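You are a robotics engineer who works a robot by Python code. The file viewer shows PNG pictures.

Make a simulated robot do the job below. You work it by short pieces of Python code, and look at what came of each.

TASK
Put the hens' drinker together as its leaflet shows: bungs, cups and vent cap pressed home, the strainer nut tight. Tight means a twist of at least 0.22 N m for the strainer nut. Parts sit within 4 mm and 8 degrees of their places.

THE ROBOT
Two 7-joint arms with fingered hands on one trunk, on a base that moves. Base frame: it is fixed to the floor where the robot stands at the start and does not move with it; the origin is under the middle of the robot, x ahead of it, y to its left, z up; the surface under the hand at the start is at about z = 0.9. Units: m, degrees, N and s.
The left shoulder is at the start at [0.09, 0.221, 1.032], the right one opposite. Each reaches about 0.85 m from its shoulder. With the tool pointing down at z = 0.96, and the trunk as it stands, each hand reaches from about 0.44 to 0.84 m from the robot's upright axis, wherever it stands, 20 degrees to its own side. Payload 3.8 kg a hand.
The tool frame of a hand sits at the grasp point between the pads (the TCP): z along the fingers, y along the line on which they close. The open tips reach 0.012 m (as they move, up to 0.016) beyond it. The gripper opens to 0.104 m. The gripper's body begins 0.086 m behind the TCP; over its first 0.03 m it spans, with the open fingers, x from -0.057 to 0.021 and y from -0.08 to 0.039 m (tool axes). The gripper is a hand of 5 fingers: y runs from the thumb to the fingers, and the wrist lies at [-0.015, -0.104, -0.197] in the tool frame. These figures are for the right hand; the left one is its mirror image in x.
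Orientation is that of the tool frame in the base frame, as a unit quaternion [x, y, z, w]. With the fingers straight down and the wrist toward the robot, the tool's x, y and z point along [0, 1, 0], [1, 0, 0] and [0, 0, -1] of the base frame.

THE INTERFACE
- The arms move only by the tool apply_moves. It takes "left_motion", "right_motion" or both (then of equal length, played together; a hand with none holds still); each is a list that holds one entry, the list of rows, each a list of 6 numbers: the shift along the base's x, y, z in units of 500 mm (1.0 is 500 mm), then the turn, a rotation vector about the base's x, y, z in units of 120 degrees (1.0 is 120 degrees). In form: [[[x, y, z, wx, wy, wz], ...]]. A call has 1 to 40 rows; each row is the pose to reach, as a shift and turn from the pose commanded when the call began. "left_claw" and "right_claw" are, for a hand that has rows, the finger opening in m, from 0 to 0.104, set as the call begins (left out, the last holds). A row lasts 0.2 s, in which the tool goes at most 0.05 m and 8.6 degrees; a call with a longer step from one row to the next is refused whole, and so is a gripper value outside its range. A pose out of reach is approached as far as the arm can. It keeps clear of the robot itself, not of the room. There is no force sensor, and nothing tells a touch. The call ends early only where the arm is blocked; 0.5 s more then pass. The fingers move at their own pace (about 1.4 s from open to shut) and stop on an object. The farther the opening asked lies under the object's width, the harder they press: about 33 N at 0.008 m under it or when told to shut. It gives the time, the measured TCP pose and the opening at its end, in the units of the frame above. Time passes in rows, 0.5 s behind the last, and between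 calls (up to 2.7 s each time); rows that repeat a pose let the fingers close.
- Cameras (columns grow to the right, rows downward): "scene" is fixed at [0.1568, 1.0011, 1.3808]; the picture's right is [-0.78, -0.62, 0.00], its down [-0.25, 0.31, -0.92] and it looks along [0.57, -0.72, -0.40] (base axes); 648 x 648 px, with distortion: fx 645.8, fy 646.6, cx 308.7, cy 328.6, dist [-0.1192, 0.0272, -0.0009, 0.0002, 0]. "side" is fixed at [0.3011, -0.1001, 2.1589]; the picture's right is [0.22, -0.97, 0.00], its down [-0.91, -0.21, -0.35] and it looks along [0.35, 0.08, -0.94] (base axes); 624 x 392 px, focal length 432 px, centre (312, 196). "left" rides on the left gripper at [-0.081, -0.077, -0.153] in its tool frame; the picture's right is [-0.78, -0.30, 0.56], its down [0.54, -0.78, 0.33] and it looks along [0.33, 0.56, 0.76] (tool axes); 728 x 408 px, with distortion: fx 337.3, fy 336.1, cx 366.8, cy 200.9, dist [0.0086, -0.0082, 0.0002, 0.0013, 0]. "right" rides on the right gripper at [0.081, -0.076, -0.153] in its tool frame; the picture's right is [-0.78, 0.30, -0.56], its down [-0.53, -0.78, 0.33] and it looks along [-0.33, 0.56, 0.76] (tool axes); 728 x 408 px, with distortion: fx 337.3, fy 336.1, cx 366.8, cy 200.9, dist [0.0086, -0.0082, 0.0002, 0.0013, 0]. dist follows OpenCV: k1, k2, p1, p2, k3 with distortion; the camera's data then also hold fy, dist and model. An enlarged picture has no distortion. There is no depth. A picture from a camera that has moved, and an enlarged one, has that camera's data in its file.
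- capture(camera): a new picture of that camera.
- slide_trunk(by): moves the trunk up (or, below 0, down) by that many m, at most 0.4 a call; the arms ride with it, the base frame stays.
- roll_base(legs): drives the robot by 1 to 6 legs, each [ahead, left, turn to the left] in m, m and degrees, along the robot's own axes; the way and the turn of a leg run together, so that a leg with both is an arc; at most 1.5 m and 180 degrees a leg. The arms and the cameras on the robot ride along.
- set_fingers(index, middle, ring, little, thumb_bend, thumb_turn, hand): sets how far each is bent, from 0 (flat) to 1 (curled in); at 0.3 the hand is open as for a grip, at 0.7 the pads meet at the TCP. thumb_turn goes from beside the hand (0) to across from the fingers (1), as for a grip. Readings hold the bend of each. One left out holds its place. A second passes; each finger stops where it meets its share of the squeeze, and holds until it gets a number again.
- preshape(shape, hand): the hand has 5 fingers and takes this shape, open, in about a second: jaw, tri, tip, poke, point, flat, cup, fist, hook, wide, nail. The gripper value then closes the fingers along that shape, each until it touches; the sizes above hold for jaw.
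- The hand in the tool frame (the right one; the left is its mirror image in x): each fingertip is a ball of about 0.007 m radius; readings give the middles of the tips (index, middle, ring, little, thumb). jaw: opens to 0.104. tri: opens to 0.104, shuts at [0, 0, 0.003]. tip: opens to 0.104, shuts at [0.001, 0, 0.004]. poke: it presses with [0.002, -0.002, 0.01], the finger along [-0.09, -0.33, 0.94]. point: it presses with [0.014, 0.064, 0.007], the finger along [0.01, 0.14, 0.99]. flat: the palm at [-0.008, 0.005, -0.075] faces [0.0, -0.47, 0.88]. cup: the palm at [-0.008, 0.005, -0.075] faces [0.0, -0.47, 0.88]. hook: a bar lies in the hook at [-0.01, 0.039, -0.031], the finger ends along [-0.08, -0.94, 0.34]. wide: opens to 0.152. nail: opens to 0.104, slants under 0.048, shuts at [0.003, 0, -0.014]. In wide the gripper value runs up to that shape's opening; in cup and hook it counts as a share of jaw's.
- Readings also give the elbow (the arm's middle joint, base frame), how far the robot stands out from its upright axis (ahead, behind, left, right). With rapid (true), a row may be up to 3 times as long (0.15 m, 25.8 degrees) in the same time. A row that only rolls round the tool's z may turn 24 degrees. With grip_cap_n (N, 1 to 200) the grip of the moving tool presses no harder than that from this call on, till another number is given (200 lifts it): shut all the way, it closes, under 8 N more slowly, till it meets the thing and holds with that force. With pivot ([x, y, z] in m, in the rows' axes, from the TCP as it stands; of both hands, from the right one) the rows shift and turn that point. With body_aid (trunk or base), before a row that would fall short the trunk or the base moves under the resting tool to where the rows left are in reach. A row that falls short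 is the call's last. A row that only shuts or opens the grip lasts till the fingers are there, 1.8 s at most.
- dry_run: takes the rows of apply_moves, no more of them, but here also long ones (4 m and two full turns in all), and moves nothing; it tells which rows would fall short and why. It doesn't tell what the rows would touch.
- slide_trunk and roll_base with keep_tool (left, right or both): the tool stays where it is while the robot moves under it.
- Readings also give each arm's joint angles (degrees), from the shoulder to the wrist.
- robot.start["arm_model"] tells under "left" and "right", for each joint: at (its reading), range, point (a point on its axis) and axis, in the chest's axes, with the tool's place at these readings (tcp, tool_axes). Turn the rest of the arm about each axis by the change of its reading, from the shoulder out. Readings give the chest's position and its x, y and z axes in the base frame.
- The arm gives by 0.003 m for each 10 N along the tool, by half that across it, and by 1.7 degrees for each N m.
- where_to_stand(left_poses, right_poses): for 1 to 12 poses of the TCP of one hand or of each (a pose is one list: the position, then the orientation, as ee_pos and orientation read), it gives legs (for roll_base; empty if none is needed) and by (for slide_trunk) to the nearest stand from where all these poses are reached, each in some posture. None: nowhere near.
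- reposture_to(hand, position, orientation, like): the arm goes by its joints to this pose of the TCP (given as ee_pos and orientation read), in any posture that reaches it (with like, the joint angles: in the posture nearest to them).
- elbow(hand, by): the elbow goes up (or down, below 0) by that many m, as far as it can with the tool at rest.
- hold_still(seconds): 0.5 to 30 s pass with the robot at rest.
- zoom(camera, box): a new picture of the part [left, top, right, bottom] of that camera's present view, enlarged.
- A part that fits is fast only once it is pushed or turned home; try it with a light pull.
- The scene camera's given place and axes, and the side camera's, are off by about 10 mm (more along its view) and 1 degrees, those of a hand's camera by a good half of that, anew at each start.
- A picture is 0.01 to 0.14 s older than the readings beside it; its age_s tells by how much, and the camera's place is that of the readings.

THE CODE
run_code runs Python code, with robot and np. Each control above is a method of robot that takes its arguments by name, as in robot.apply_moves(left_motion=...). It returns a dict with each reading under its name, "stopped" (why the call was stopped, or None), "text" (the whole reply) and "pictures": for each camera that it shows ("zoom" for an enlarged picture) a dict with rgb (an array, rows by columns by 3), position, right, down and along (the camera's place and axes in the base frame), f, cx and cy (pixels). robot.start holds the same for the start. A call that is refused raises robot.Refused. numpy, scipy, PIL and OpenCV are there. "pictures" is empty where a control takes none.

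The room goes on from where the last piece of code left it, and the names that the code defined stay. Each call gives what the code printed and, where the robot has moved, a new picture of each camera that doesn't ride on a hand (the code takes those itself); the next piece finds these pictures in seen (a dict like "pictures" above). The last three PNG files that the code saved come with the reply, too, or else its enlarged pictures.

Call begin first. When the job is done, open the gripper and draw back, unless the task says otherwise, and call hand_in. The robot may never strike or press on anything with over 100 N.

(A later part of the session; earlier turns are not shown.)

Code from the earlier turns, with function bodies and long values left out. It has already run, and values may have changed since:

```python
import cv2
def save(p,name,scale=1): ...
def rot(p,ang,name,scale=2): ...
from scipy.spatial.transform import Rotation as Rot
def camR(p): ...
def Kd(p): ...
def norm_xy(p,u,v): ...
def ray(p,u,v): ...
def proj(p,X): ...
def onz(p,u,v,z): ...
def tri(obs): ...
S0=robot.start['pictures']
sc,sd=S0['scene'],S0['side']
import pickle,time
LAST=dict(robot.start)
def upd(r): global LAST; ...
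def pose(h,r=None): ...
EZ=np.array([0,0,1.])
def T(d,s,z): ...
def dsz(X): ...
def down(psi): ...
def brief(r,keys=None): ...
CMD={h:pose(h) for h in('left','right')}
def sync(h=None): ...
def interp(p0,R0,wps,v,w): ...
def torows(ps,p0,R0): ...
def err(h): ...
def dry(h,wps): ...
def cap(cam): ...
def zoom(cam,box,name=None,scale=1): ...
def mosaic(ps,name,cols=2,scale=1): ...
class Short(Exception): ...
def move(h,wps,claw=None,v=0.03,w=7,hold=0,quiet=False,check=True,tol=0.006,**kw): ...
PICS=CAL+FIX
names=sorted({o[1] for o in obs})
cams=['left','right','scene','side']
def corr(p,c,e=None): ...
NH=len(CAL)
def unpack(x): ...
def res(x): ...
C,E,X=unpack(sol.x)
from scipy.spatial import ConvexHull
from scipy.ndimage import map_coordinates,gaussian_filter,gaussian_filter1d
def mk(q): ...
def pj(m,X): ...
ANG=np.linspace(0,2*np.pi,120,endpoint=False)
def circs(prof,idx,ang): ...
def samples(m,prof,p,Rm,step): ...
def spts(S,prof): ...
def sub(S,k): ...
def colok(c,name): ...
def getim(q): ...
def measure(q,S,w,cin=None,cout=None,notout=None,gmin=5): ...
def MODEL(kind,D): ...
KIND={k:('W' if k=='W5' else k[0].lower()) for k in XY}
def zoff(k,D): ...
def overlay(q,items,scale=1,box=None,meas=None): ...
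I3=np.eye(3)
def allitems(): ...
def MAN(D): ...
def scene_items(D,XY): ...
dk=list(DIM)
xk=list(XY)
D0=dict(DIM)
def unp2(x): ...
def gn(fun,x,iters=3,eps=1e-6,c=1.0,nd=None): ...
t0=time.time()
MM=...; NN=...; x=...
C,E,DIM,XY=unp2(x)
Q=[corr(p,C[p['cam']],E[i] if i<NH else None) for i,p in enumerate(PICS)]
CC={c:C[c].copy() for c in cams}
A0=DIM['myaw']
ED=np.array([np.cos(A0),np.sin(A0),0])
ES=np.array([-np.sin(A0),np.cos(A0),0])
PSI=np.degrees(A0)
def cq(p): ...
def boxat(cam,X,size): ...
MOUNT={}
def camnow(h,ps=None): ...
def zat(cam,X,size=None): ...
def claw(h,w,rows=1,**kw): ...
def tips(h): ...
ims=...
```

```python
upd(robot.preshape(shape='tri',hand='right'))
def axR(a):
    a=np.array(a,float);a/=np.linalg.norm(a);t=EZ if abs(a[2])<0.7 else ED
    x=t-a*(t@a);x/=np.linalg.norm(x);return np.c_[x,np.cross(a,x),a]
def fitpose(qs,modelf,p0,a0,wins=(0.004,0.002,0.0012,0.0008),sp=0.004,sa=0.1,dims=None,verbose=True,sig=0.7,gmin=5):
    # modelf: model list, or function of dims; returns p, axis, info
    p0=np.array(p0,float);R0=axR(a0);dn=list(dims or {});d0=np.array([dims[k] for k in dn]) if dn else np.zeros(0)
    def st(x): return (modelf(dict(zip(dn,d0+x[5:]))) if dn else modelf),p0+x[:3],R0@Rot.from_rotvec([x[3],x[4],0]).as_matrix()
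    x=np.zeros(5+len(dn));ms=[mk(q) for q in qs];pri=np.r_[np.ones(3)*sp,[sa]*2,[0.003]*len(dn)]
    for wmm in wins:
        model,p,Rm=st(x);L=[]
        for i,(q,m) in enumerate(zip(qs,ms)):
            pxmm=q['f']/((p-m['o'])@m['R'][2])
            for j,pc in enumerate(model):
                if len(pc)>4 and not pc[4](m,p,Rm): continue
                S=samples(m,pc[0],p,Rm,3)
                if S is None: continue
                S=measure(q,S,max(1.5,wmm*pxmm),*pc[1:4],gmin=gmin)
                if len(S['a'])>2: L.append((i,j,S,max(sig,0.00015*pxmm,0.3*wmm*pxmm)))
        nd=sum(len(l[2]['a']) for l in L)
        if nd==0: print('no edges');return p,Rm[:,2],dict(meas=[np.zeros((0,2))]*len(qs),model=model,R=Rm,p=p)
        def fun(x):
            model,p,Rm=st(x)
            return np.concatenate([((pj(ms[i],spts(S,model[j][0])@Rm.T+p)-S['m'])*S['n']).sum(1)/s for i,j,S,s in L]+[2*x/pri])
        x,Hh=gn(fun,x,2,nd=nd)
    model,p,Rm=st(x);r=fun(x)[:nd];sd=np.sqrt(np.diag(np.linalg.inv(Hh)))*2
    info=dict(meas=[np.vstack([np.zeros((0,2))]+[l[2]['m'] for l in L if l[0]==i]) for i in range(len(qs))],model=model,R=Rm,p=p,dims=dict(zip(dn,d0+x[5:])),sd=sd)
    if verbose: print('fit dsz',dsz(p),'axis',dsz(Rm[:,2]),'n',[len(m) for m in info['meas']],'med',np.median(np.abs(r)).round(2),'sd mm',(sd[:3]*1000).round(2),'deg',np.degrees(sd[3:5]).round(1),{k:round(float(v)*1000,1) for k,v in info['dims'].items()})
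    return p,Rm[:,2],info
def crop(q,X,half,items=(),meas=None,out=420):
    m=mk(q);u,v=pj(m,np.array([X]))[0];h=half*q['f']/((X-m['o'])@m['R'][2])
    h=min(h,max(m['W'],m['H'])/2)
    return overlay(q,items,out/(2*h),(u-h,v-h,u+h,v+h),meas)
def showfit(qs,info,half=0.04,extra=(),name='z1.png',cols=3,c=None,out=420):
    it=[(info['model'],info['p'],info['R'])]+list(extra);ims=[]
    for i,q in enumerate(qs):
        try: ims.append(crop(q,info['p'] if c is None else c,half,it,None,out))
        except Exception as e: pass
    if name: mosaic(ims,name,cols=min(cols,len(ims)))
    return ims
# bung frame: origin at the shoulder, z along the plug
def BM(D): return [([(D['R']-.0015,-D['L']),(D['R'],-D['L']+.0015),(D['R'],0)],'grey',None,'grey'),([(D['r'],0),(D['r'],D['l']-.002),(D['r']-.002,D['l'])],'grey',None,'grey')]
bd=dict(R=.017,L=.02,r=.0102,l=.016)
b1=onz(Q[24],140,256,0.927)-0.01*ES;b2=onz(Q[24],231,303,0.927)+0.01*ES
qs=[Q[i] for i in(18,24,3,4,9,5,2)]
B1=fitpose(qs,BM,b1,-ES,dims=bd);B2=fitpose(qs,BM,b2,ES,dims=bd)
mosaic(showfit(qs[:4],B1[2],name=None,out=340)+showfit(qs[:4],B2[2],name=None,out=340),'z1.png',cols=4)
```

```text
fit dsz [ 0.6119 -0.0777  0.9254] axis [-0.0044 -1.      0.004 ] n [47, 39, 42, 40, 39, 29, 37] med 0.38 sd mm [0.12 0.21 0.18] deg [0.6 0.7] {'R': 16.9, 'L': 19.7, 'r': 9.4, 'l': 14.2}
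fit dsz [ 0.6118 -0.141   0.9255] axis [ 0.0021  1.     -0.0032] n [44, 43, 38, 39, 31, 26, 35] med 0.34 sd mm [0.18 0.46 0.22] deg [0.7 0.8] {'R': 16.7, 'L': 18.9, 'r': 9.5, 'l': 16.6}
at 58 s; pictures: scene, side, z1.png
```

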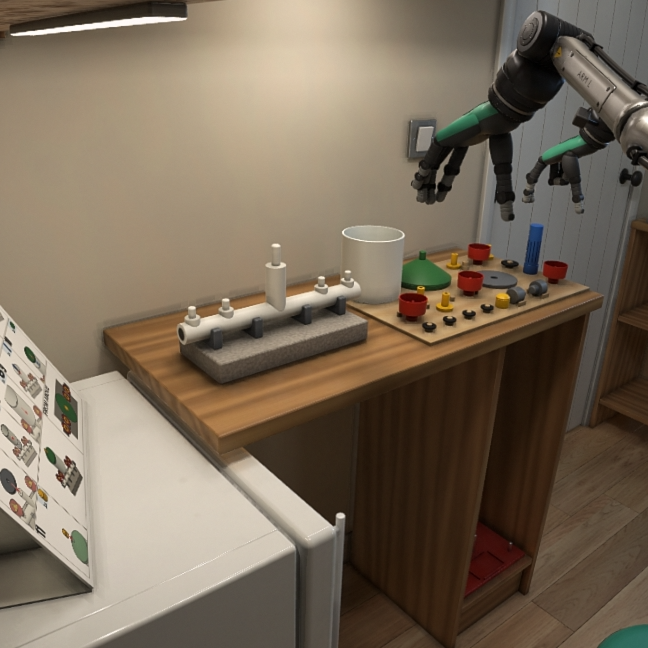

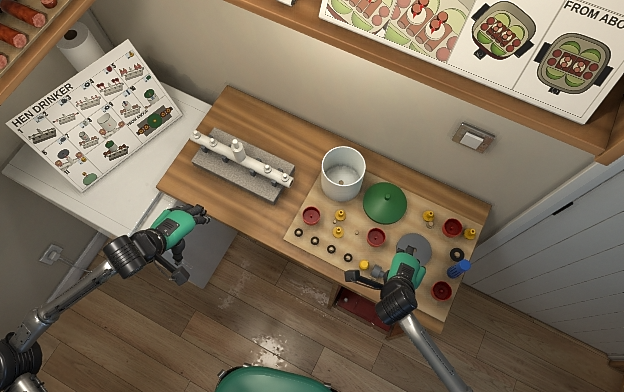

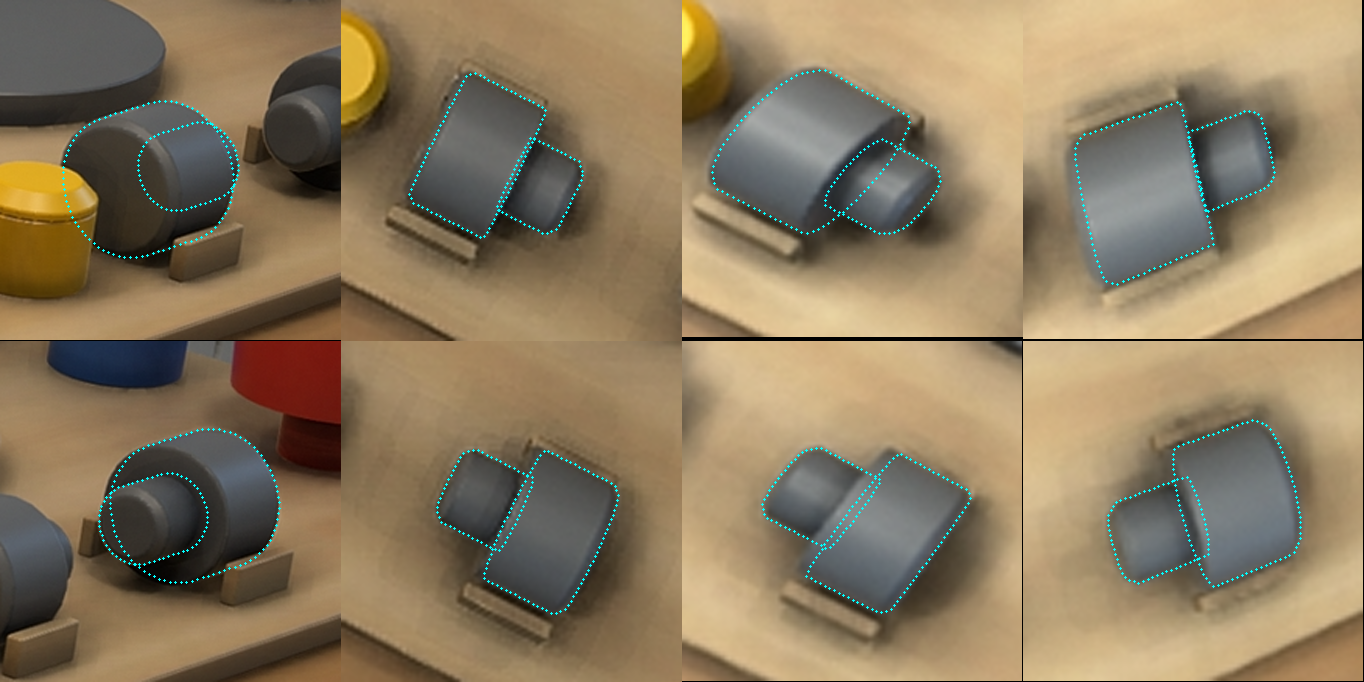

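```python
bd=dict(R=.017,L=.021,r=.0095,l=.0145)
BMOD=[([(.0155,-.021),(.017,-.0195),(.017,-.001),(.016,0)],'grey',None,'grey'),([(.0095,0),(.0095,.0125),(.0075,.0145)],'grey',None,'grey')]
B1=fitpose(qs,BMOD,B1[0],B1[1]);B2=fitpose(qs,BMOD,B2[0]+0.002*ES,B2[1])
scq,sdq=cq(dict(sc,cam='scene')),cq(dict(sd,cam='side'))
f=lambda o:(lambda t:(dsz(t[0]),t[1]))(tri(o))
print('handle',f([(scq,340,516),(sdq,160,244)]))
print('door corner',f([(scq,300,541),(sdq,129,243)]))
print('table FL',f([(scq,219,439),(sdq,157,189)]))
print('cabinet foot',dsz(onz(scq,452,646,0)),dsz(onz(sdq,332,309,0)))
print('base front',[dsz(onz(sdq,270,367,z)) for z in(0.2,0.35,0.5)])
print('manifold',dsz([DIM['mx'],DIM['my'],0]),'cams',dsz(scq['position']),dsz(sdq['position']))
for k in XY: print(k,dsz(np.r_[XY[k],0])[:2],end='; ')
z=zoom('side',[100,190,400,392],'z1.png',1.5)
```

```text
fit dsz [ 0.6118 -0.0775  0.9256] axis [ 0.0118 -0.9999 -0.0022] n [44, 37, 46, 52, 34, 31, 45] med 0.53 sd mm [0.1  0.13 0.13] deg [0.5 0.6] {}
fit dsz [ 0.6118 -0.1387  0.9253] axis [0.0017 1.     0.0016] n [44, 41, 43, 35, 31, 22, 33] med 0.37 sd mm [0.12 0.17 0.15] deg [0.7 0.6] {}
handle (array([0.393 , 0.5767, 0.8232]), array([0.0039, 0.0039]))
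door corner (array([0.3552, 0.6602, 0.8473]), array([0.004, 0.004]))
table FL (array([0.5391, 0.6631, 0.893 ]), array([0.0032, 0.0032]))
cabinet foot [0.5673 0.017  0.    ] [0.5653 0.0111 0.    ]
base front [array([0.2063, 0.134 , 0.2   ]), array([0.2145, 0.1222, 0.35  ]), array([0.2227, 0.1105, 0.5   ])]
manifold [0.7262 0.4468 0.    ] cams [-0.1153  1.014   1.3771] [ 0.3142 -0.0203  2.17  ]
D [ 0.7235 -0.1407]; F1 [0.7208 0.1   ]; F2 [0.6694 0.0826]; F3 [ 0.8425 -0.1395]; F4 [ 0.8474 -0.2703]; L [ 0.8195 -0.0035]; N [ 0.7152 -0.2678]; V [ 0.6138 -0.0286]; W1 [0.6126 0.1872]; W2 [0.6125 0.1321]; W3 [0.6123 0.0771]; W4 [0.6121 0.0221]; W5 [ 0.7686 -0.2585]; C1 [0.6701 0.1745]; C2 [ 0.6986 -0.0251]; C3 [ 0.8292 -0.2125]; C4 [ 0.6414 -0.2519]; T [0.8195 0.1448];
at 58 s; pictures: z1.png
```

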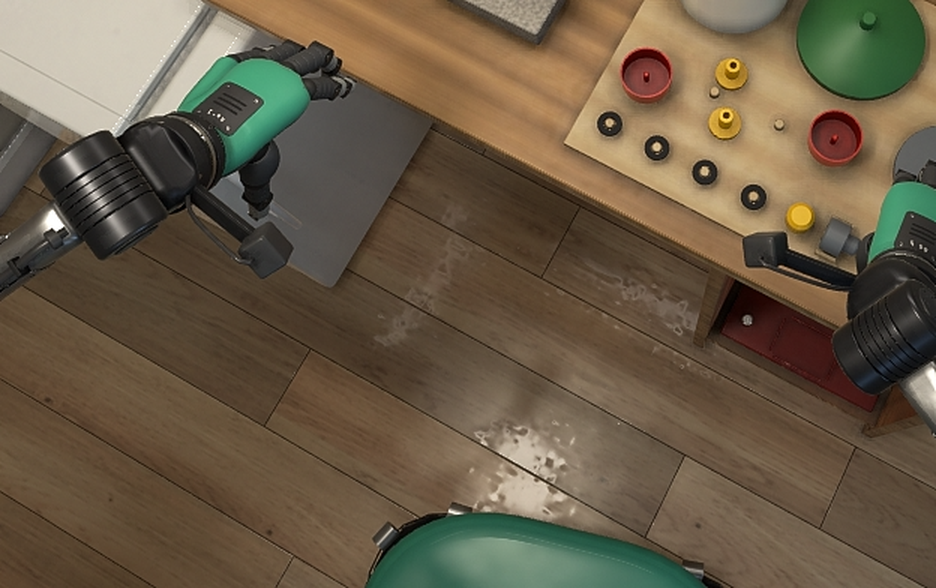

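```python
WORLD={k:v for k,v in scene_items(DIM,XY).items()}
WORLD['B1']=(BMOD,T(0.6118,-0.0777,0.9255),axR(-ES));WORLD['B2']=(BMOD,T(0.6118,-0.1390,0.9255),axR(ES))
def fitcam(q,keys=None,wins=(0.003,0.0015,0.001),sp=0.001,sa=0.003,verbose=True):
    x=np.zeros(6);pri=np.r_[[sp]*3,[sa]*3];getim(q);z6=np.zeros(6)
    for wmm in wins:
        qq=corr(q,z6,x);m=mk(qq);Ps=[];Ms=[];Ns=[]
        for k in (keys or WORLD):
            model,pp,Rm=WORLD[k]
            for j,pc in enumerate(model):
                cpt=pp+Rm[:,2]*pc[0][-1][1]
                if k=='P' and j>0 and (m['o']-cpt)@Rm[:,2]*np.sign(pc[0][0][1])<0.05: continue
                S=samples(m,pc[0],pp,Rm,4)
                if S is None: continue
                S=measure(qq,S,max(1.5,wmm*q['f']/np.linalg.norm(cpt-m['o'])),*pc[1:4])
                if len(S['a'])>3: Ps.append(spts(S,pc[0])@Rm.T+pp);Ms.append(S['m']);Ns.append(S['n'])
        if not Ps: print('fitcam: no edges');return q,x
        P,M,N=map(np.vstack,(Ps,Ms,Ns));s=max(0.6,q['f']/337*0.35)
        fun=lambda x:np.r_[((pj(mk(corr(q,z6,x)),P)-M)*N).sum(1)/s,3*x/pri]
        x,Hh=gn(fun,x,2,nd=len(P))
    qq=corr(q,z6,x);tp,tR=q['tool'];qq['tool']=(tp+x[:3],Rot.from_rotvec(x[3:])*tR)
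    if verbose: print('cam n',len(P),'med',np.median(np.abs(fun(x)[:len(P)])).round(2),'tool dsz',dsz(qq['tool'][0]),'vs cmd mm',(dsz(qq['tool'][0]-q['cmd'][0])*1000).round(1),'deg',dsz(np.degrees((qq['tool'][1]*q['cmd'][1].inv()).as_rotvec())).round(2))
    return qq,x
def look(h,**kw): return fitcam(cq(cap(h)),**kw)[0]
def recmd(h,q):  # adopt the pose seen by the camera as the commanded one
    CMD[h]=q['tool']
pB2=T(0.6118,-0.1497,0.930)
move('right',(pB2+[0,0,0.08],down(PSI)),claw=0.052,hold=3);q=look('right')
move('right',(pB2+[0,0,0.035],down(PSI)),hold=2);q=look('right')
tb=q['tool'][0]+q['tool'][1].apply(tips('right'));print(dsz(tb))
save({'rgb':overlay(q,WORLD.values())},'z1.png',1.5)
```

```text
right dsz [ 0.6106 -0.1492  1.0115] err mm [-1.   0.8  1.5] deg [0.06 0.48 0.08] w 0.0514 q [93.9, 63.3, -102.0, 101.8, -124.7, 60.5, -114.8]
cam n 416 med 0.37 tool dsz [ 0.6104 -0.1483  1.0127] vs cmd mm [-1.4  1.4  2.7] deg [0.04 0.47 0.16]
right dsz [ 0.6115 -0.1503  0.9646] err mm [-0.4 -0.5 -0.4] deg [0.06 0.48 0.08] w 0.0514 q [89.1, 61.8, -103.5, 99.7, -129.4, 56.2, -111.2]
cam n 371 med 0.39 tool dsz [ 0.6113 -0.1491  0.9657] vs cmd mm [-0.5  0.6  0.7] deg [-0.03  0.47  0.18]
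[[ 0.6447 -0.1401  0.9616]
 [ 0.6448 -0.1575  0.9612]
 [ 0.6048 -0.174   1.022 ]
 [ 0.6046 -0.1857  1.0282]
 [ 0.5777 -0.1496  0.9634]]
at 61 s; pictures: scene, side, z1.png
```

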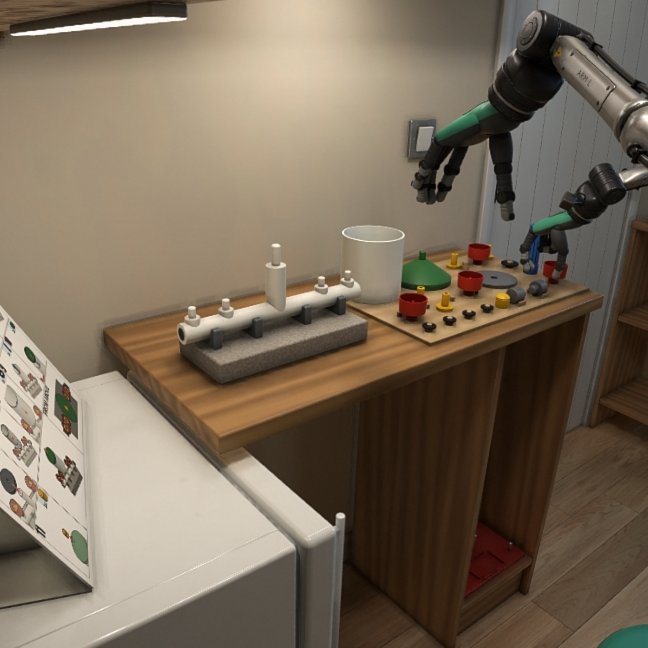

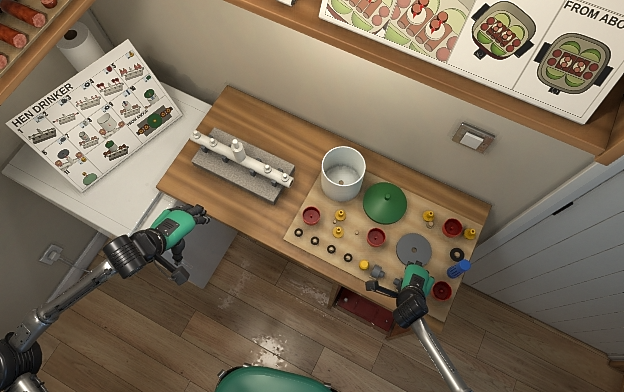

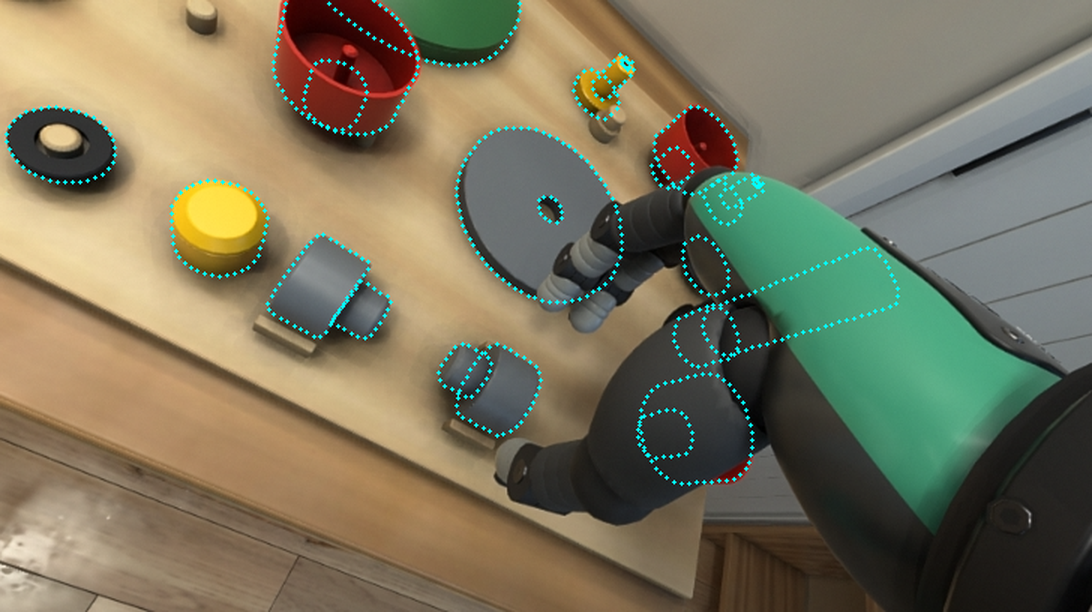

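```python
SPH=lambda r:[([(r*np.cos(a),r*np.sin(a)) for a in np.linspace(-1.5,1.5,13)],None,None,None)]
def tipitems(h,tool,idx=(0,1,4),r=0.007):
    return [(SPH(r),t,I3,(255,255,0)) for t in (tool[0]+tool[1].apply(tips(h)))[list(idx)]]
def zhand(h,X,q,size=200):
    # enlarged hand picture with the pose of the fitted picture q
    z=zoom(h,boxat(h,X,size))
    for k in('position','right','down','along','tool'): z[k]=q[k]
    return z
tool=q['tool'];z1=zhand('right',tool[0],q,260);z2=zat('scene',tool[0]);z3=zat('left',tool[0]) if 0 else None
mosaic([overlay(z1,tipitems('right',tool),1.4),crop(z2,tool[0],0.055,tipitems('right',tool)+[WORLD['B2']],out=700)],'z1.png')
```

```text
at 61 s; pictures: none, as the robot has not moved
```

View /workdir/runs/start0/z1.png

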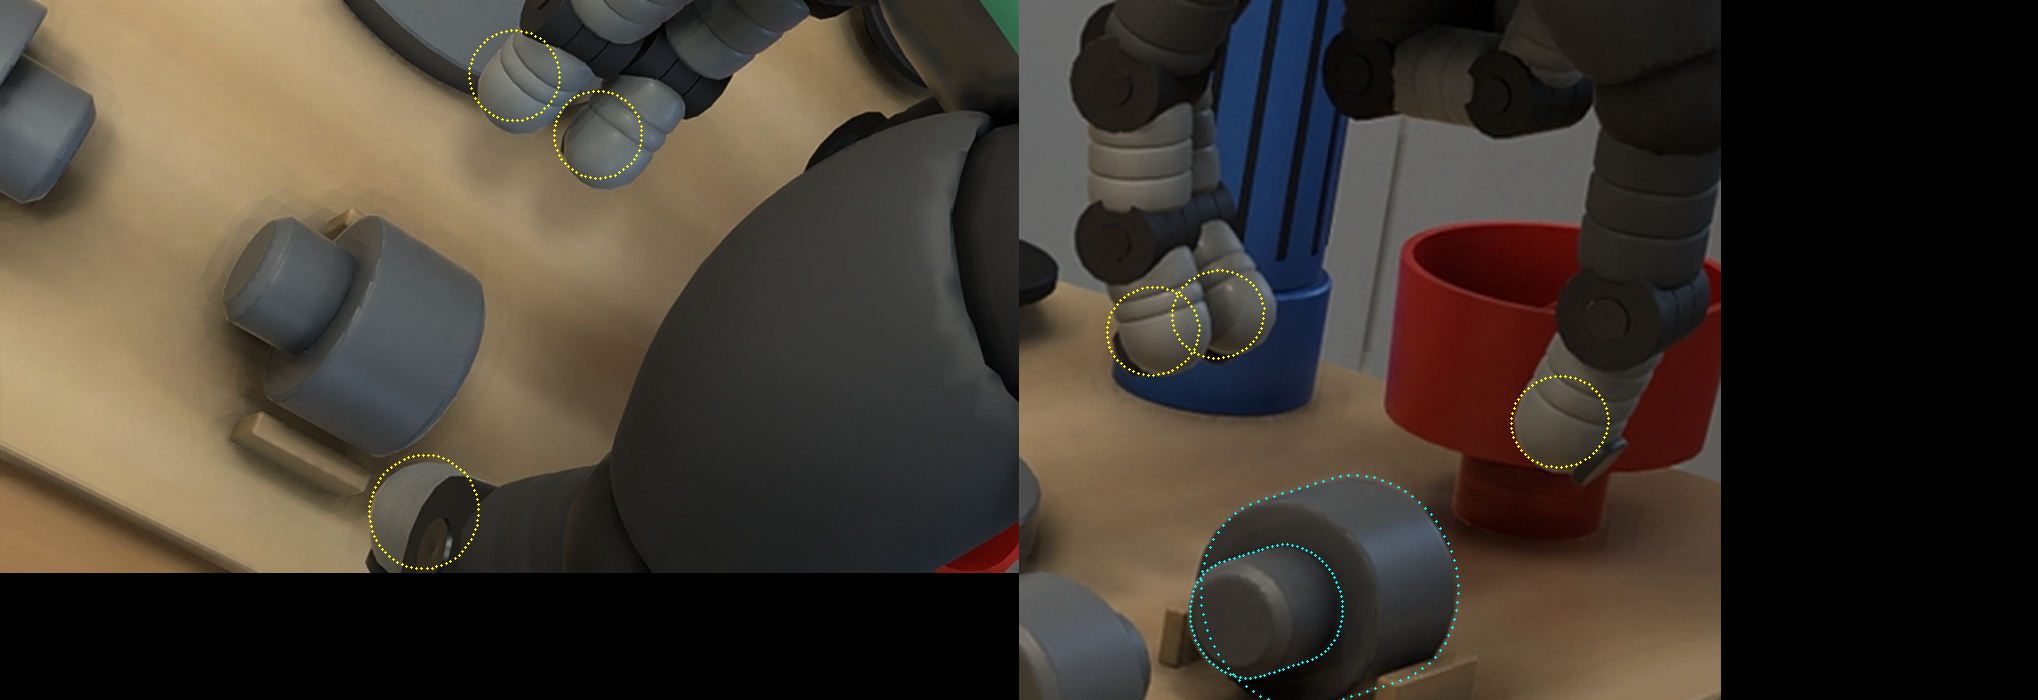

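```python
recmd('right',q)
move('right',(pB2+0.0007*ED,down(PSI)),v=0.008,hold=2);q=look('right')
za=zat('scene',pB2)
claw('right',0.0,rows=6,grip_cap_n=20);print(LAST['right_gripper_width'],tips('right')[[0,1,4]])
zb_=zat('scene',pB2)
move('right',(pB2+[0,0,0.04],down(PSI)),v=0.008,hold=2)
del WORLD['B2']
q=look('right');z1=zhand('right',q['tool'][0],q,220);z2=zat('scene',q['tool'][0])
F=fitpose([z1,z2],BMOD,q['tool'][0]+T(0,0.0107,-0.0045),ES)
mosaic([crop(za,pB2,0.045),crop(zb_,pB2,0.045)]+showfit([z1,z2],F[2],name=None),'z1.png',cols=4)
```

```text
right dsz [ 0.6127 -0.1506  0.9305] err mm [-0.1 -0.9  0.5] deg [-0.11 -0.23  0.17] w 0.0514 q [85.2, 60.2, -104.5, 97.1, -134.0, 52.4, -107.8]
cam n 435 med 0.46 tool dsz [ 0.6131 -0.1506  0.9299] vs cmd mm [ 0.6 -0.9 -0.1] deg [ 0.02 -0.22  0.29]
0.0254 [[ 0.01    0.0186  0.004 ]
 [-0.0089  0.0197  0.0039]
 [-0.0002 -0.0224  0.0029]]
right dsz [ 0.6129 -0.1503  0.9704] err mm [ 0.9 -0.9  0.4] deg [-0.11 -0.23  0.17] w 0.0255 q [88.7, 62.4, -102.4, 100.3, -130.1, 56.6, -111.2]
cam n 347 med 0.38 tool dsz [ 0.6127 -0.1493  0.9711] vs cmd mm [0.9 0.4 1.1] deg [ 0.06 -0.31  0.23]
fit dsz [ 0.6089 -0.1378  0.9652] axis [-0.0757  0.9971  0.0054] n [35, 21] med 0.28 sd mm [0.19 0.3  0.3 ] deg [1.2 1. ] {}
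at 67 s; pictures: scene, side, z1.png
```

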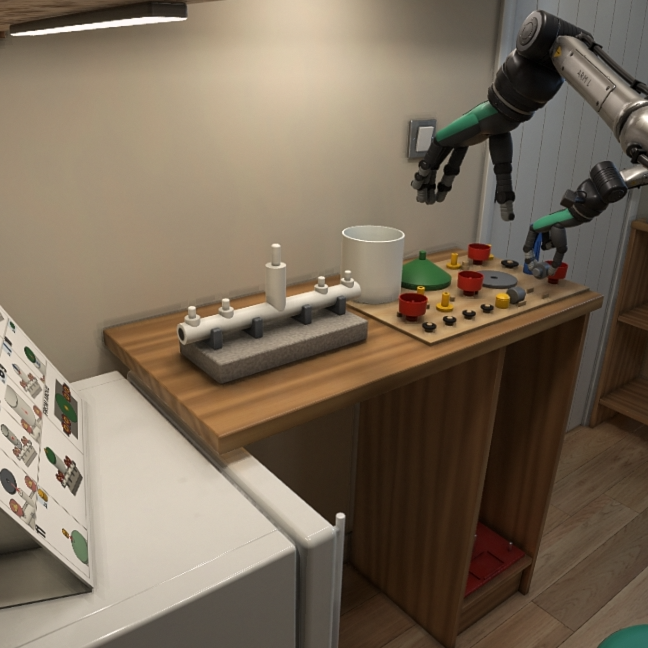

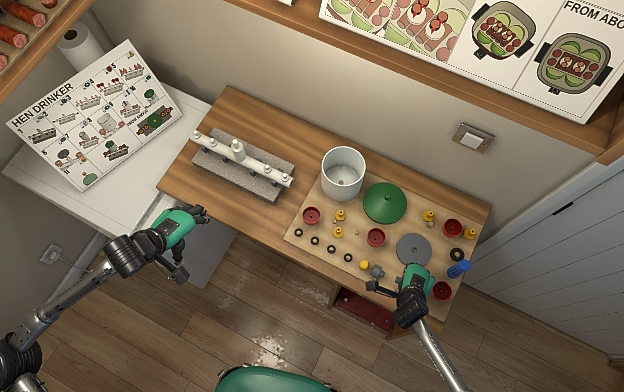

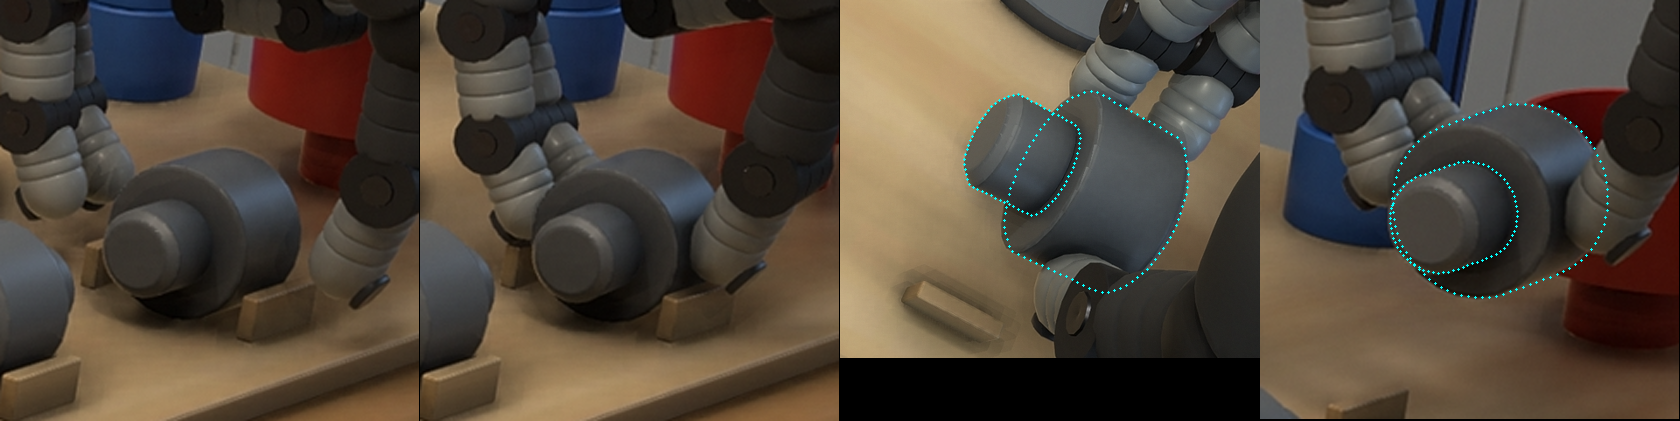

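```python
HELD=dict(p=q['tool'][1].inv().apply(F[0]-q['tool'][0]),a=q['tool'][1].inv().apply(F[1]));print(HELD)
move('right',(T(0.58,-0.15,1.14),down(PSI)))
print('door',dsz(onz(sdq,467,283,0)),dsz(onz(sdq,560,390,0)))
for P,R in(([0.32,0.33,1.0],down(0)),([0.30,0.33,0.97],Rot.from_rotvec([0,-0.3,0])*down(10))):
    print(dry('left',[(np.array([0.36,0.36,1.15]),down(0)),(np.array(P),R)]))
move('left',[(np.array([0.36,0.36,1.15]),down(0)),(np.array([0.32,0.33,1.0]),down(0))])
print(LAST['left_elbow'],LAST['stands out'])
def basepose(): return np.array(LAST['robot x, y, heading'],float)
def drive(*stands):
    x,y,hd=basepose();legs=[]
    for d,s,rel in stands:
        P=T(d,s,0);h1=PSI+rel;dh=h1-hd;c,s_=np.cos(np.radians(hd)),np.sin(np.radians(hd));dx,dy=P[0]-x,P[1]-y
        a,l=c*dx+s_*dy,-s_*dx+c*dy
        # a leg with way and turn is an arc: undo that
        th=np.radians(dh)
        if abs(th)>1e-6:
            V=np.array([[np.sin(th),-(1-np.cos(th))],[1-np.cos(th),np.sin(th)]])/th;a,l=np.linalg.solve(V,[a,l])
        legs.append([float(a),float(l),float(dh)]);x,y,hd=P[0],P[1],h1
    r=upd(robot.roll_base(legs=legs));sync();b=basepose()
    print('base d,s',dsz([b[0],b[1],0])[:2],'rel',round(b[2]-PSI,1),'right',dsz(pose('right')[0]),'left',dsz(pose('left')[0]))
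    ex=[l for l in r['text'].split('\n') if not l.startswith(('left_','right_','chest','trunk','stands','clock','robot x','right j','left j'))]
    if ex: print(ex)
    return r
r=drive((0.10,0.25,25))
```

```text
{'p': array([ 0.0114, -0.0037,  0.0058]), 'a': array([ 0.9974, -0.0717, -0.0048])}
right dsz [ 0.5804 -0.1516  1.1401] err mm [-0.  -1.7  0.1] deg [-0.11 -0.23  0.17] w 0.0258 q [105.1, 67.9, -93.7, 109.7, -114.0, 76.0, -120.8]
door [ 0.9898 -0.5292  0.    ] [ 0.7258 -1.0769  0.    ]
left hand would fall short: row 2 (row 2: joint 4 at its end (1 is at the shoulder); short by 0.06 m and 0.0 degrees; the last pose is in reach with the trunk moved by 0.05 m; with body_aid the robot looks for a place from which the rows are in reach)
left fingertips at the last pose, as now bent (base frame): [[0.377, 0.325, 0.997], [0.378, 0.342, 0.996], [0.379, 0.359, 1.0], [0.376, 0.374, 1.019], [0.26, 0.331, 0.998]]
left hand would fall short: row 2 (row 2: joint 4 at its end (1 is at the shoulder); short by 0.145 m and 15.0 degrees; the last pose is in reach with the trunk moved by 0.05 m; with body_aid the robot looks for a place from which the rows are in reach)
left fingertips at the last pose, as now bent (base frame): [[0.355, 0.335, 0.984], [0.353, 0.352, 0.983], [0.35, 0.369, 0.986], [0.339, 0.384, 1.003], [0.244, 0.321, 0.951]]
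Traceback (most recent call last):
  File "code20", line 7, in <module>
    move('left',[(np.array([0.36,0.36,1.15]),down(0)),(np.array([0.32,0.33,1.0]),down(0))])
    ~~~~^^^^^^^^^^^^^^^^^^^^^^^^^^^^^^^^^^^^^^^^^^^^^^^^^^^^^^^^^^^^^^^^^^^^^^^^^^^^^^^^^^^
  File "code10", line 9, in move
    if not t.startswith('every row is in reach'): raise Short(t)
                                                  ^^^^^^^^^^^^^^
Short: left hand would fall short: row 2 (row 2: joint 4 at its end (1 is at the shoulder); short by 0.06 m and 0.0 degrees; the last pose is in reach with the trunk moved by 0.05 m; with body_aid the robot looks for a place from which the rows are in reach)
left fingertips at the last pose, as now bent (base frame): [[0.377, 0.325, 0.997], [0.378, 0.342, 0.996], [0.379, 0.359, 1.0], [0.376, 0.374, 1.019], [0.26, 0.331, 0.998]]
at 68 s; pictures: scene, side
```

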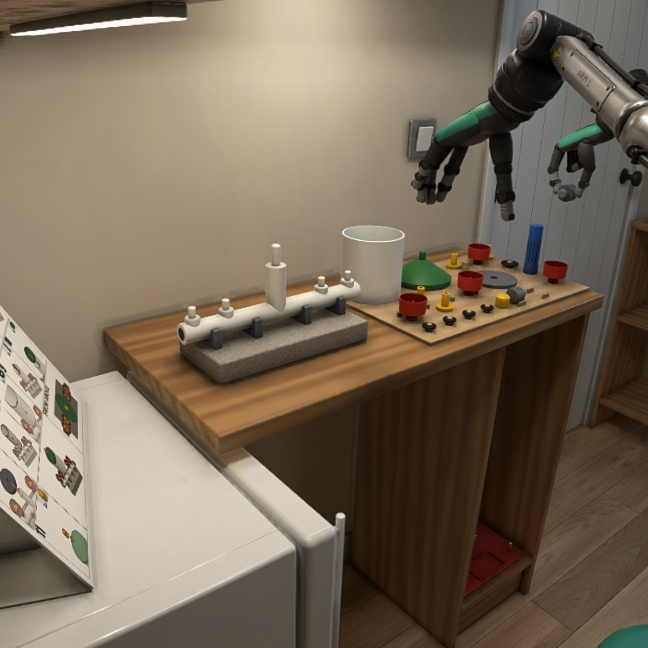

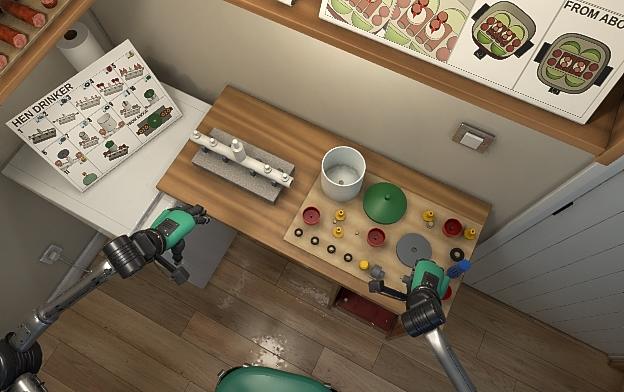

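```python
def basepose(): return np.array(LAST['robot x, y, heading'],float)
def drive(*stands):
    x,y,hd=basepose();legs=[]
    for d,s,rel in stands:
        P=T(d,s,0);h1=PSI+rel;dh=h1-hd;c,s_=np.cos(np.radians(hd)),np.sin(np.radians(hd));dx,dy=P[0]-x,P[1]-y
        a,l=c*dx+s_*dy,-s_*dx+c*dy
        th=np.radians(dh)
        if abs(th)>1e-6:
            V=np.array([[np.sin(th),-(1-np.cos(th))],[1-np.cos(th),np.sin(th)]])/th;a,l=np.linalg.solve(V,[a,l])
        legs.append([float(a),float(l),float(dh)]);x,y,hd=P[0],P[1],h1
    r=upd(robot.roll_base(legs=legs));sync();b=basepose()
    print('base d,s',dsz([b[0],b[1],0])[:2],'rel',round(b[2]-PSI,1),'right',dsz(pose('right')[0]),'left',dsz(pose('left')[0]))
    ex=[l for l in r['text'].split('\n') if not l.startswith(('left_','right_','chest','trunk','stands','clock','robot x','right j','left j'))]
    if ex: print(ex)
    return r
wp=[(np.array([0.44,0.26,1.1]),down(0)),(np.array([0.42,0.28,0.8]),down(0)),(np.array([0.28,0.32,0.68]),down(0))]
move('left',wp)
print(LAST['left_elbow'],LAST['stands out'])
```

```text
left dsz [0.1852 0.3826 0.6808] err mm [-1.9  1.5  0.8] deg [-0.08 -0.08 -0.24] w 0.1035 q [28.5, 70.3, -96.0, 102.5, -28.6, -35.9, 115.8]
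[0.0734, 0.4843, 1.155] [0.577, 0.316, 0.553, 0.548]
at 73 s; pictures: scene, side
```

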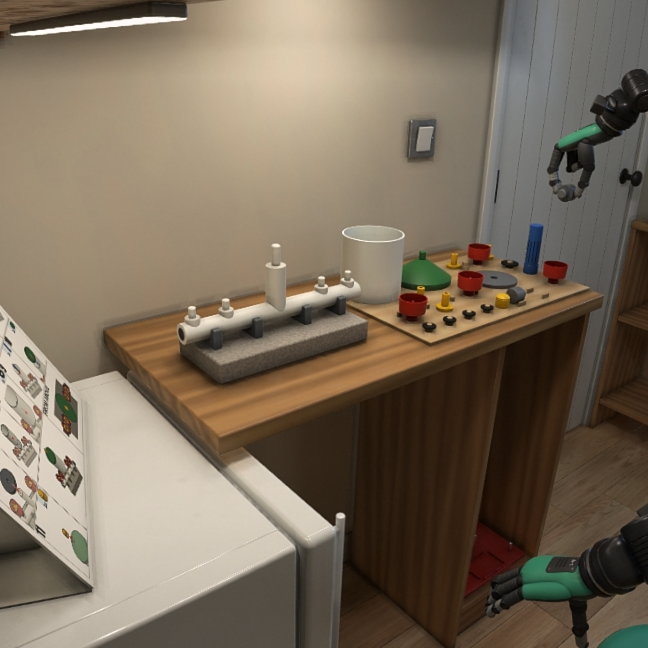

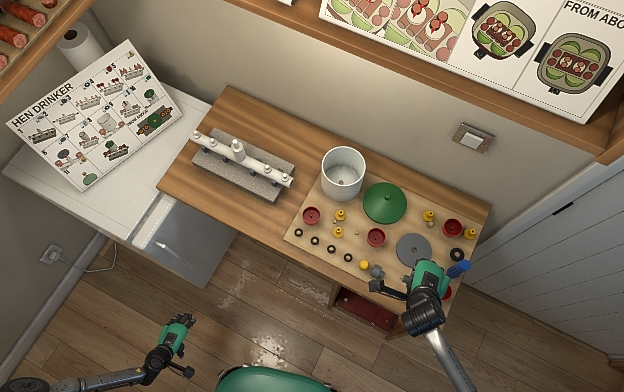

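```python
try: move('left',(np.array([0.16,0.36,0.62]),down(0)))
except Short as e: print(e)
print(LAST['left_elbow'],LAST['stands out'])
r=drive((0.12,0.24,20))
print(LAST['stands out'])
```

```text
left dsz [0.0582 0.3908 0.6222] err mm [-2.4  2.3  2.2] deg [-0.08 -0.08 -0.24] w 0.1035 q [13.9, 67.6, -99.5, 91.2, -57.5, -41.5, 143.8]
[0.0447, 0.4821, 1.1324] [0.577, 0.316, 0.545, 0.548]
base d,s [0.1193 0.2442] rel 20.1 right [0.7126 0.1464 1.1396] left [0.1434 0.638  0.6207]
[0.578, 0.361, 0.546, 0.547]
at 77 s; pictures: scene, side
```

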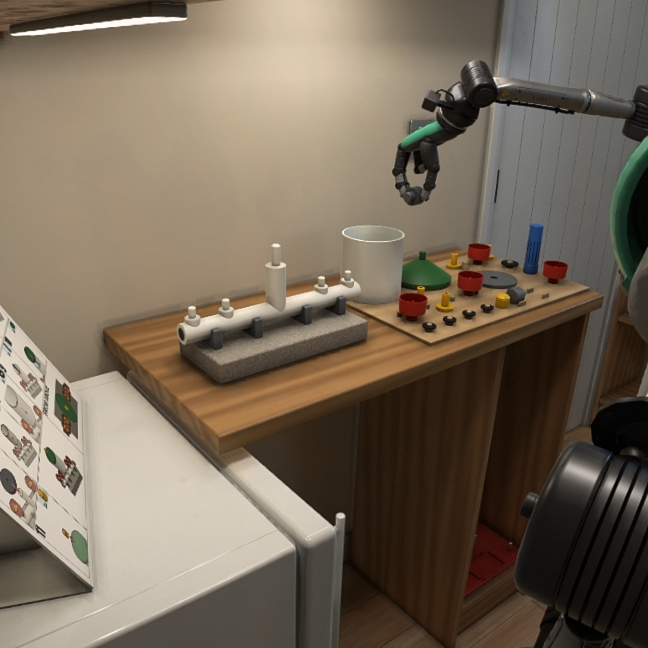

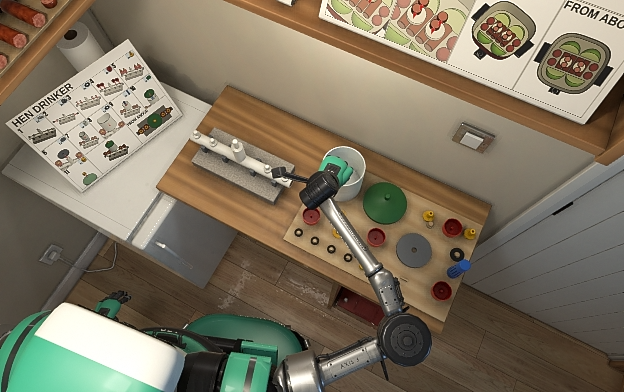

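```python
def align(a,b):
    a=np.array(a)/np.linalg.norm(a);b=np.array(b)/np.linalg.norm(b);c=np.cross(a,b);n=np.linalg.norm(c)
    return Rot.from_rotvec(c/n*np.arctan2(n,a@b)) if n>1e-9 else Rot.identity()
def toolfor(P,A,Rnom,held=None):
    held=held or HELD;R=align(Rnom.apply(held['a']),A)*Rnom;return np.array(P)-R.apply(held['p']),R
def heldnow(tool,held=None):
    held=held or HELD;return tool[0]+tool[1].apply(held['p']),tool[1].apply(held['a'])
def setheld(tool,p,a):
    global HELD;HELD=dict(p=tool[1].inv().apply(p-tool[0]),a=tool[1].inv().apply(a));print('in hand mm',(HELD['p']*1000).round(1),HELD['a'].round(3))
MC=np.array([DIM['mx'],DIM['my'],0]);ENDR=MC-DIM['pl']*ES+DIM['pz']*EZ;ENDL=MC+DIM['pl']*ES+DIM['pz']*EZ
tp=toolfor(ENDR-0.0245*ES,ES,down(PSI))
move('right',[(tp[0]+[0,0,0.16],tp[1]),(tp[0]+[0,0,0.06],tp[1])],hold=2);q=look('right',sp=0.003,sa=0.005);recmd('right',q)
z2=zat('scene',q['tool'][0],150)
mosaic([overlay(q,WORLD.values()),z2],'z1.png')
```

```text
right dsz [0.7285 0.2347 1.0386] err mm [-0.8 -0.7  1.8] deg [-0.05 -0.03  0.18] w 0.0251 q [94.5, 48.3, -98.3, 98.7, -126.3, 75.6, -98.6]
cam n 270 med 0.36 tool dsz [0.7284 0.236  1.0376] vs cmd mm [-0.7  0.4  0.7] deg [-0.04 -0.09  0.23]
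at 79 s; pictures: scene, side, z1.png
```

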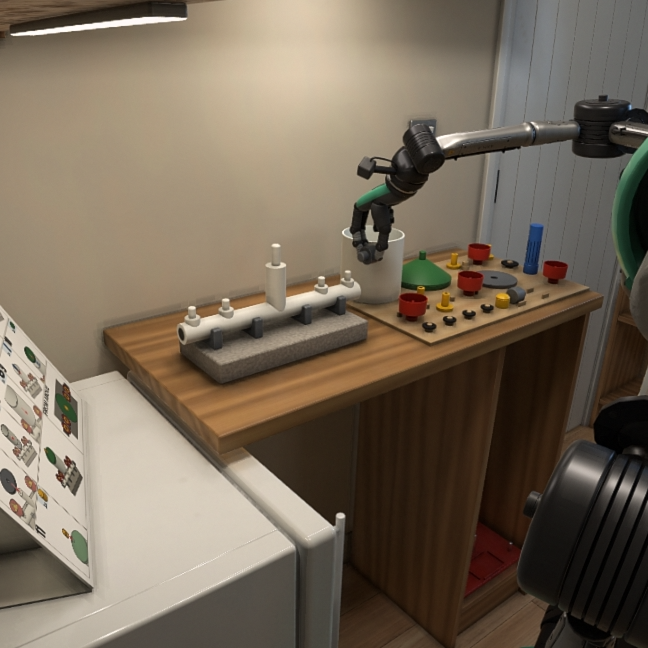

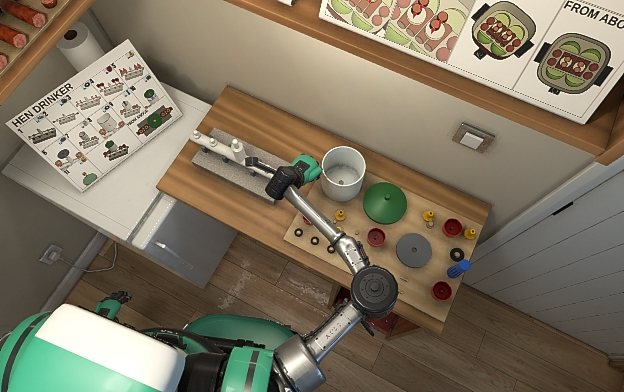

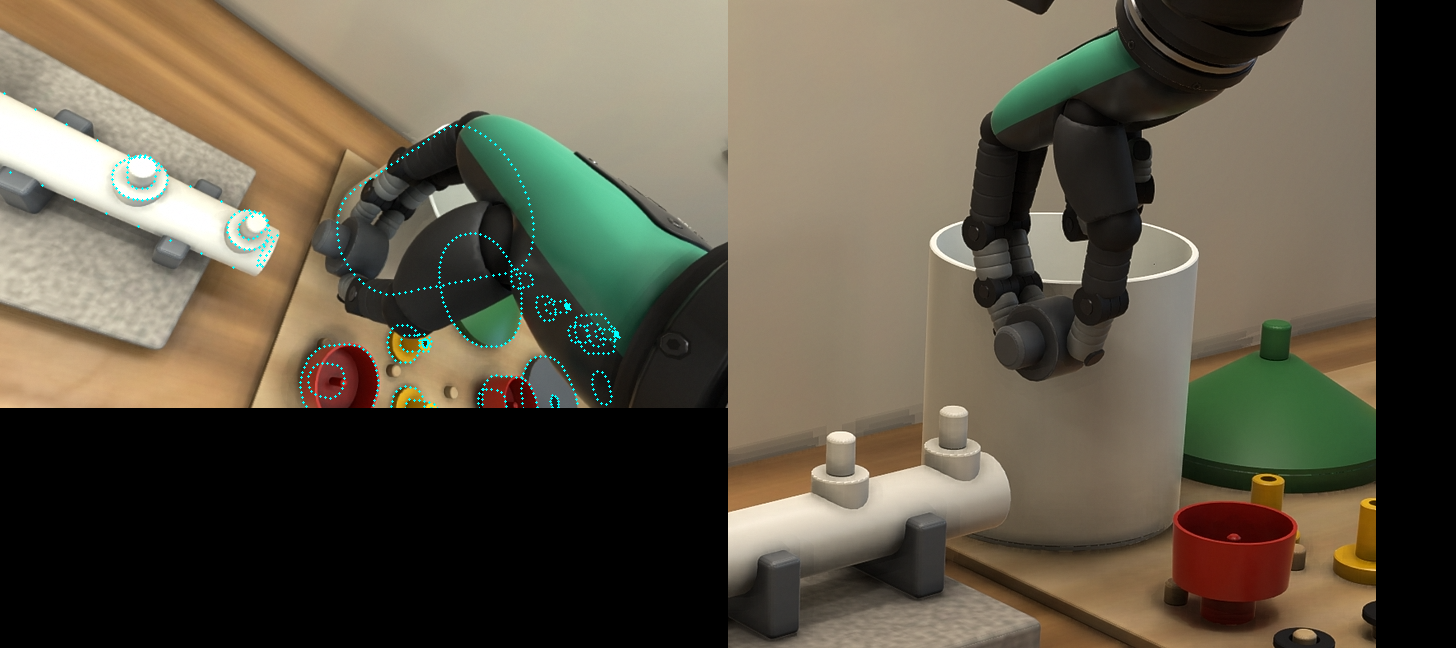

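```python
HM=lambda D:[([(D['h'],0)],None,'white',None)]
qs=[Q[20],cq(zoom('scene',[130,280,238,388]))]
def fit_fixed_d(qs,modelf,p0,a0,dims=None,**kw): return fitpose(qs,modelf,p0,a0,dims=dims,sp=np.array(kw.pop('sp',0.004)),sa=0.002,**kw)
FL=fitpose(qs,HM,ENDL,ES,dims=dict(h=.0105),sp=0.002,sa=0.002,wins=(0.002,0.001,0.0007))
qr=[Q[22],Q[12],Q[13],Q[11],Q[7]]
FR=fitpose(qr,HM,ENDR,-ES,dims=dict(h=.0105),sp=0.002,sa=0.002,wins=(0.002,0.001,0.0007))
print(dsz(ENDL),dsz(ENDR))
ex=lambda F:[([([(0.017,0)],None,None,None)],F[0],F[2]['R'],(255,0,0))]
mosaic(showfit(qs,FL[2],0.025,ex(FL),name=None,out=300)+showfit(qr,FR[2],0.025,ex(FR),name=None,out=300),'z1.png',cols=4)
```

```text
fit dsz [0.7266 0.6232 0.9705] axis [-0.0005  1.      0.0002] n [54, 59] med 0.18 sd mm [1.41 1.18 0.81] deg [0.1 0.1] {'h': 10.2}
fit dsz [0.7262 0.2704 0.9709] axis [ 0. -1. -0.] n [13, 13, 8, 12, 20] med 0.18 sd mm [0.5  0.31 0.8 ] deg [0.1 0.1] {'h': 10.1}
[0.7262 0.6219 0.9709] [0.7262 0.2717 0.9709]
at 79 s; pictures: z1.png
```

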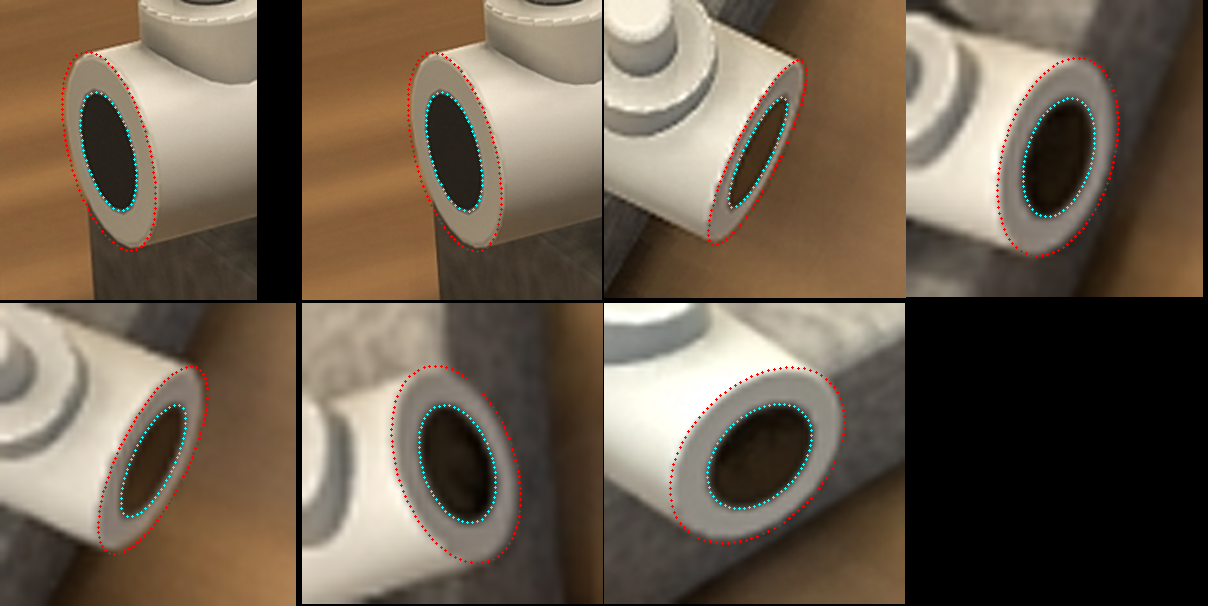

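```python
DIM.update(pl=.1763,pz=.9707,ph=.01015,pr=.0168);WORLD.update(MAN(DIM))
WORLD['P']=([([(.0158,-.1763),(.0168,-.1753),(.0168,.1753),(.0158,.1763)],'white',None,None)]+WORLD['P'][0][1:],)+WORLD['P'][1:]
ENDR=MC-DIM['pl']*ES+DIM['pz']*EZ;ENDL=MC+DIM['pl']*ES+DIM['pz']*EZ
BMOD2=[(BMOD[0][0],'grey',None,None),(BMOD[1][0],'grey',None,None)]
MK=['S1','S2','S3','S4','R','P']
def meas(h,model,keys=None,size=220,half=0.04,show=True,cams=('scene',),off=0.0,set_=True,**kw):
    q=look(h,keys=keys);p,a=heldnow(q['tool']);qs=[zhand(h,p+off*a,q,size)]+[zat(c,p+off*a) for c in cams]
    F=fitpose(qs,model,p,a,**kw)
    if set_: setheld(q['tool'],F[0],F[1]);recmd(h,q)
    if show: showfit(qs,F[2],half,[WORLD[k]+((255,0,0),) for k in MK],c=F[0]+off*F[1],out=520)
    return F,q,qs
tp=toolfor(ENDR-0.0225*ES,ES,down(PSI))
move('right',tp,v=0.012,hold=3)
F,q,qs=meas('right',BMOD2,wins=(0.0015,0.001,0.0007),sp=0.002,sa=0.04)
print('offset',dsz(F[0]-ENDR)*1000)
```

```text
right dsz [0.7289 0.2342 0.9765] err mm [-0.8 -2.  -0.1] deg [-0.12  0.06 -0.39] w 0.0251 q [91.3, 46.8, -103.2, 96.8, -130.6, 70.4, -93.6]
cam n 277 med 0.36 tool dsz [0.729  0.2347 0.9751] vs cmd mm [-0.1 -1.6 -1.5] deg [-0.12  0.04 -0.36]
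fit dsz [0.727  0.2482 0.9713] axis [-0.0059  0.9994 -0.034 ] n [68, 28] med 0.39 sd mm [0.14 0.19 0.17] deg [0.7 0.8] {}
in hand mm [13.3 -3.   3.7] [ 0.996 -0.084  0.027]
offset [  0.8346 -22.3329   0.6246]
at 82 s; pictures: scene, side, z1.png
```

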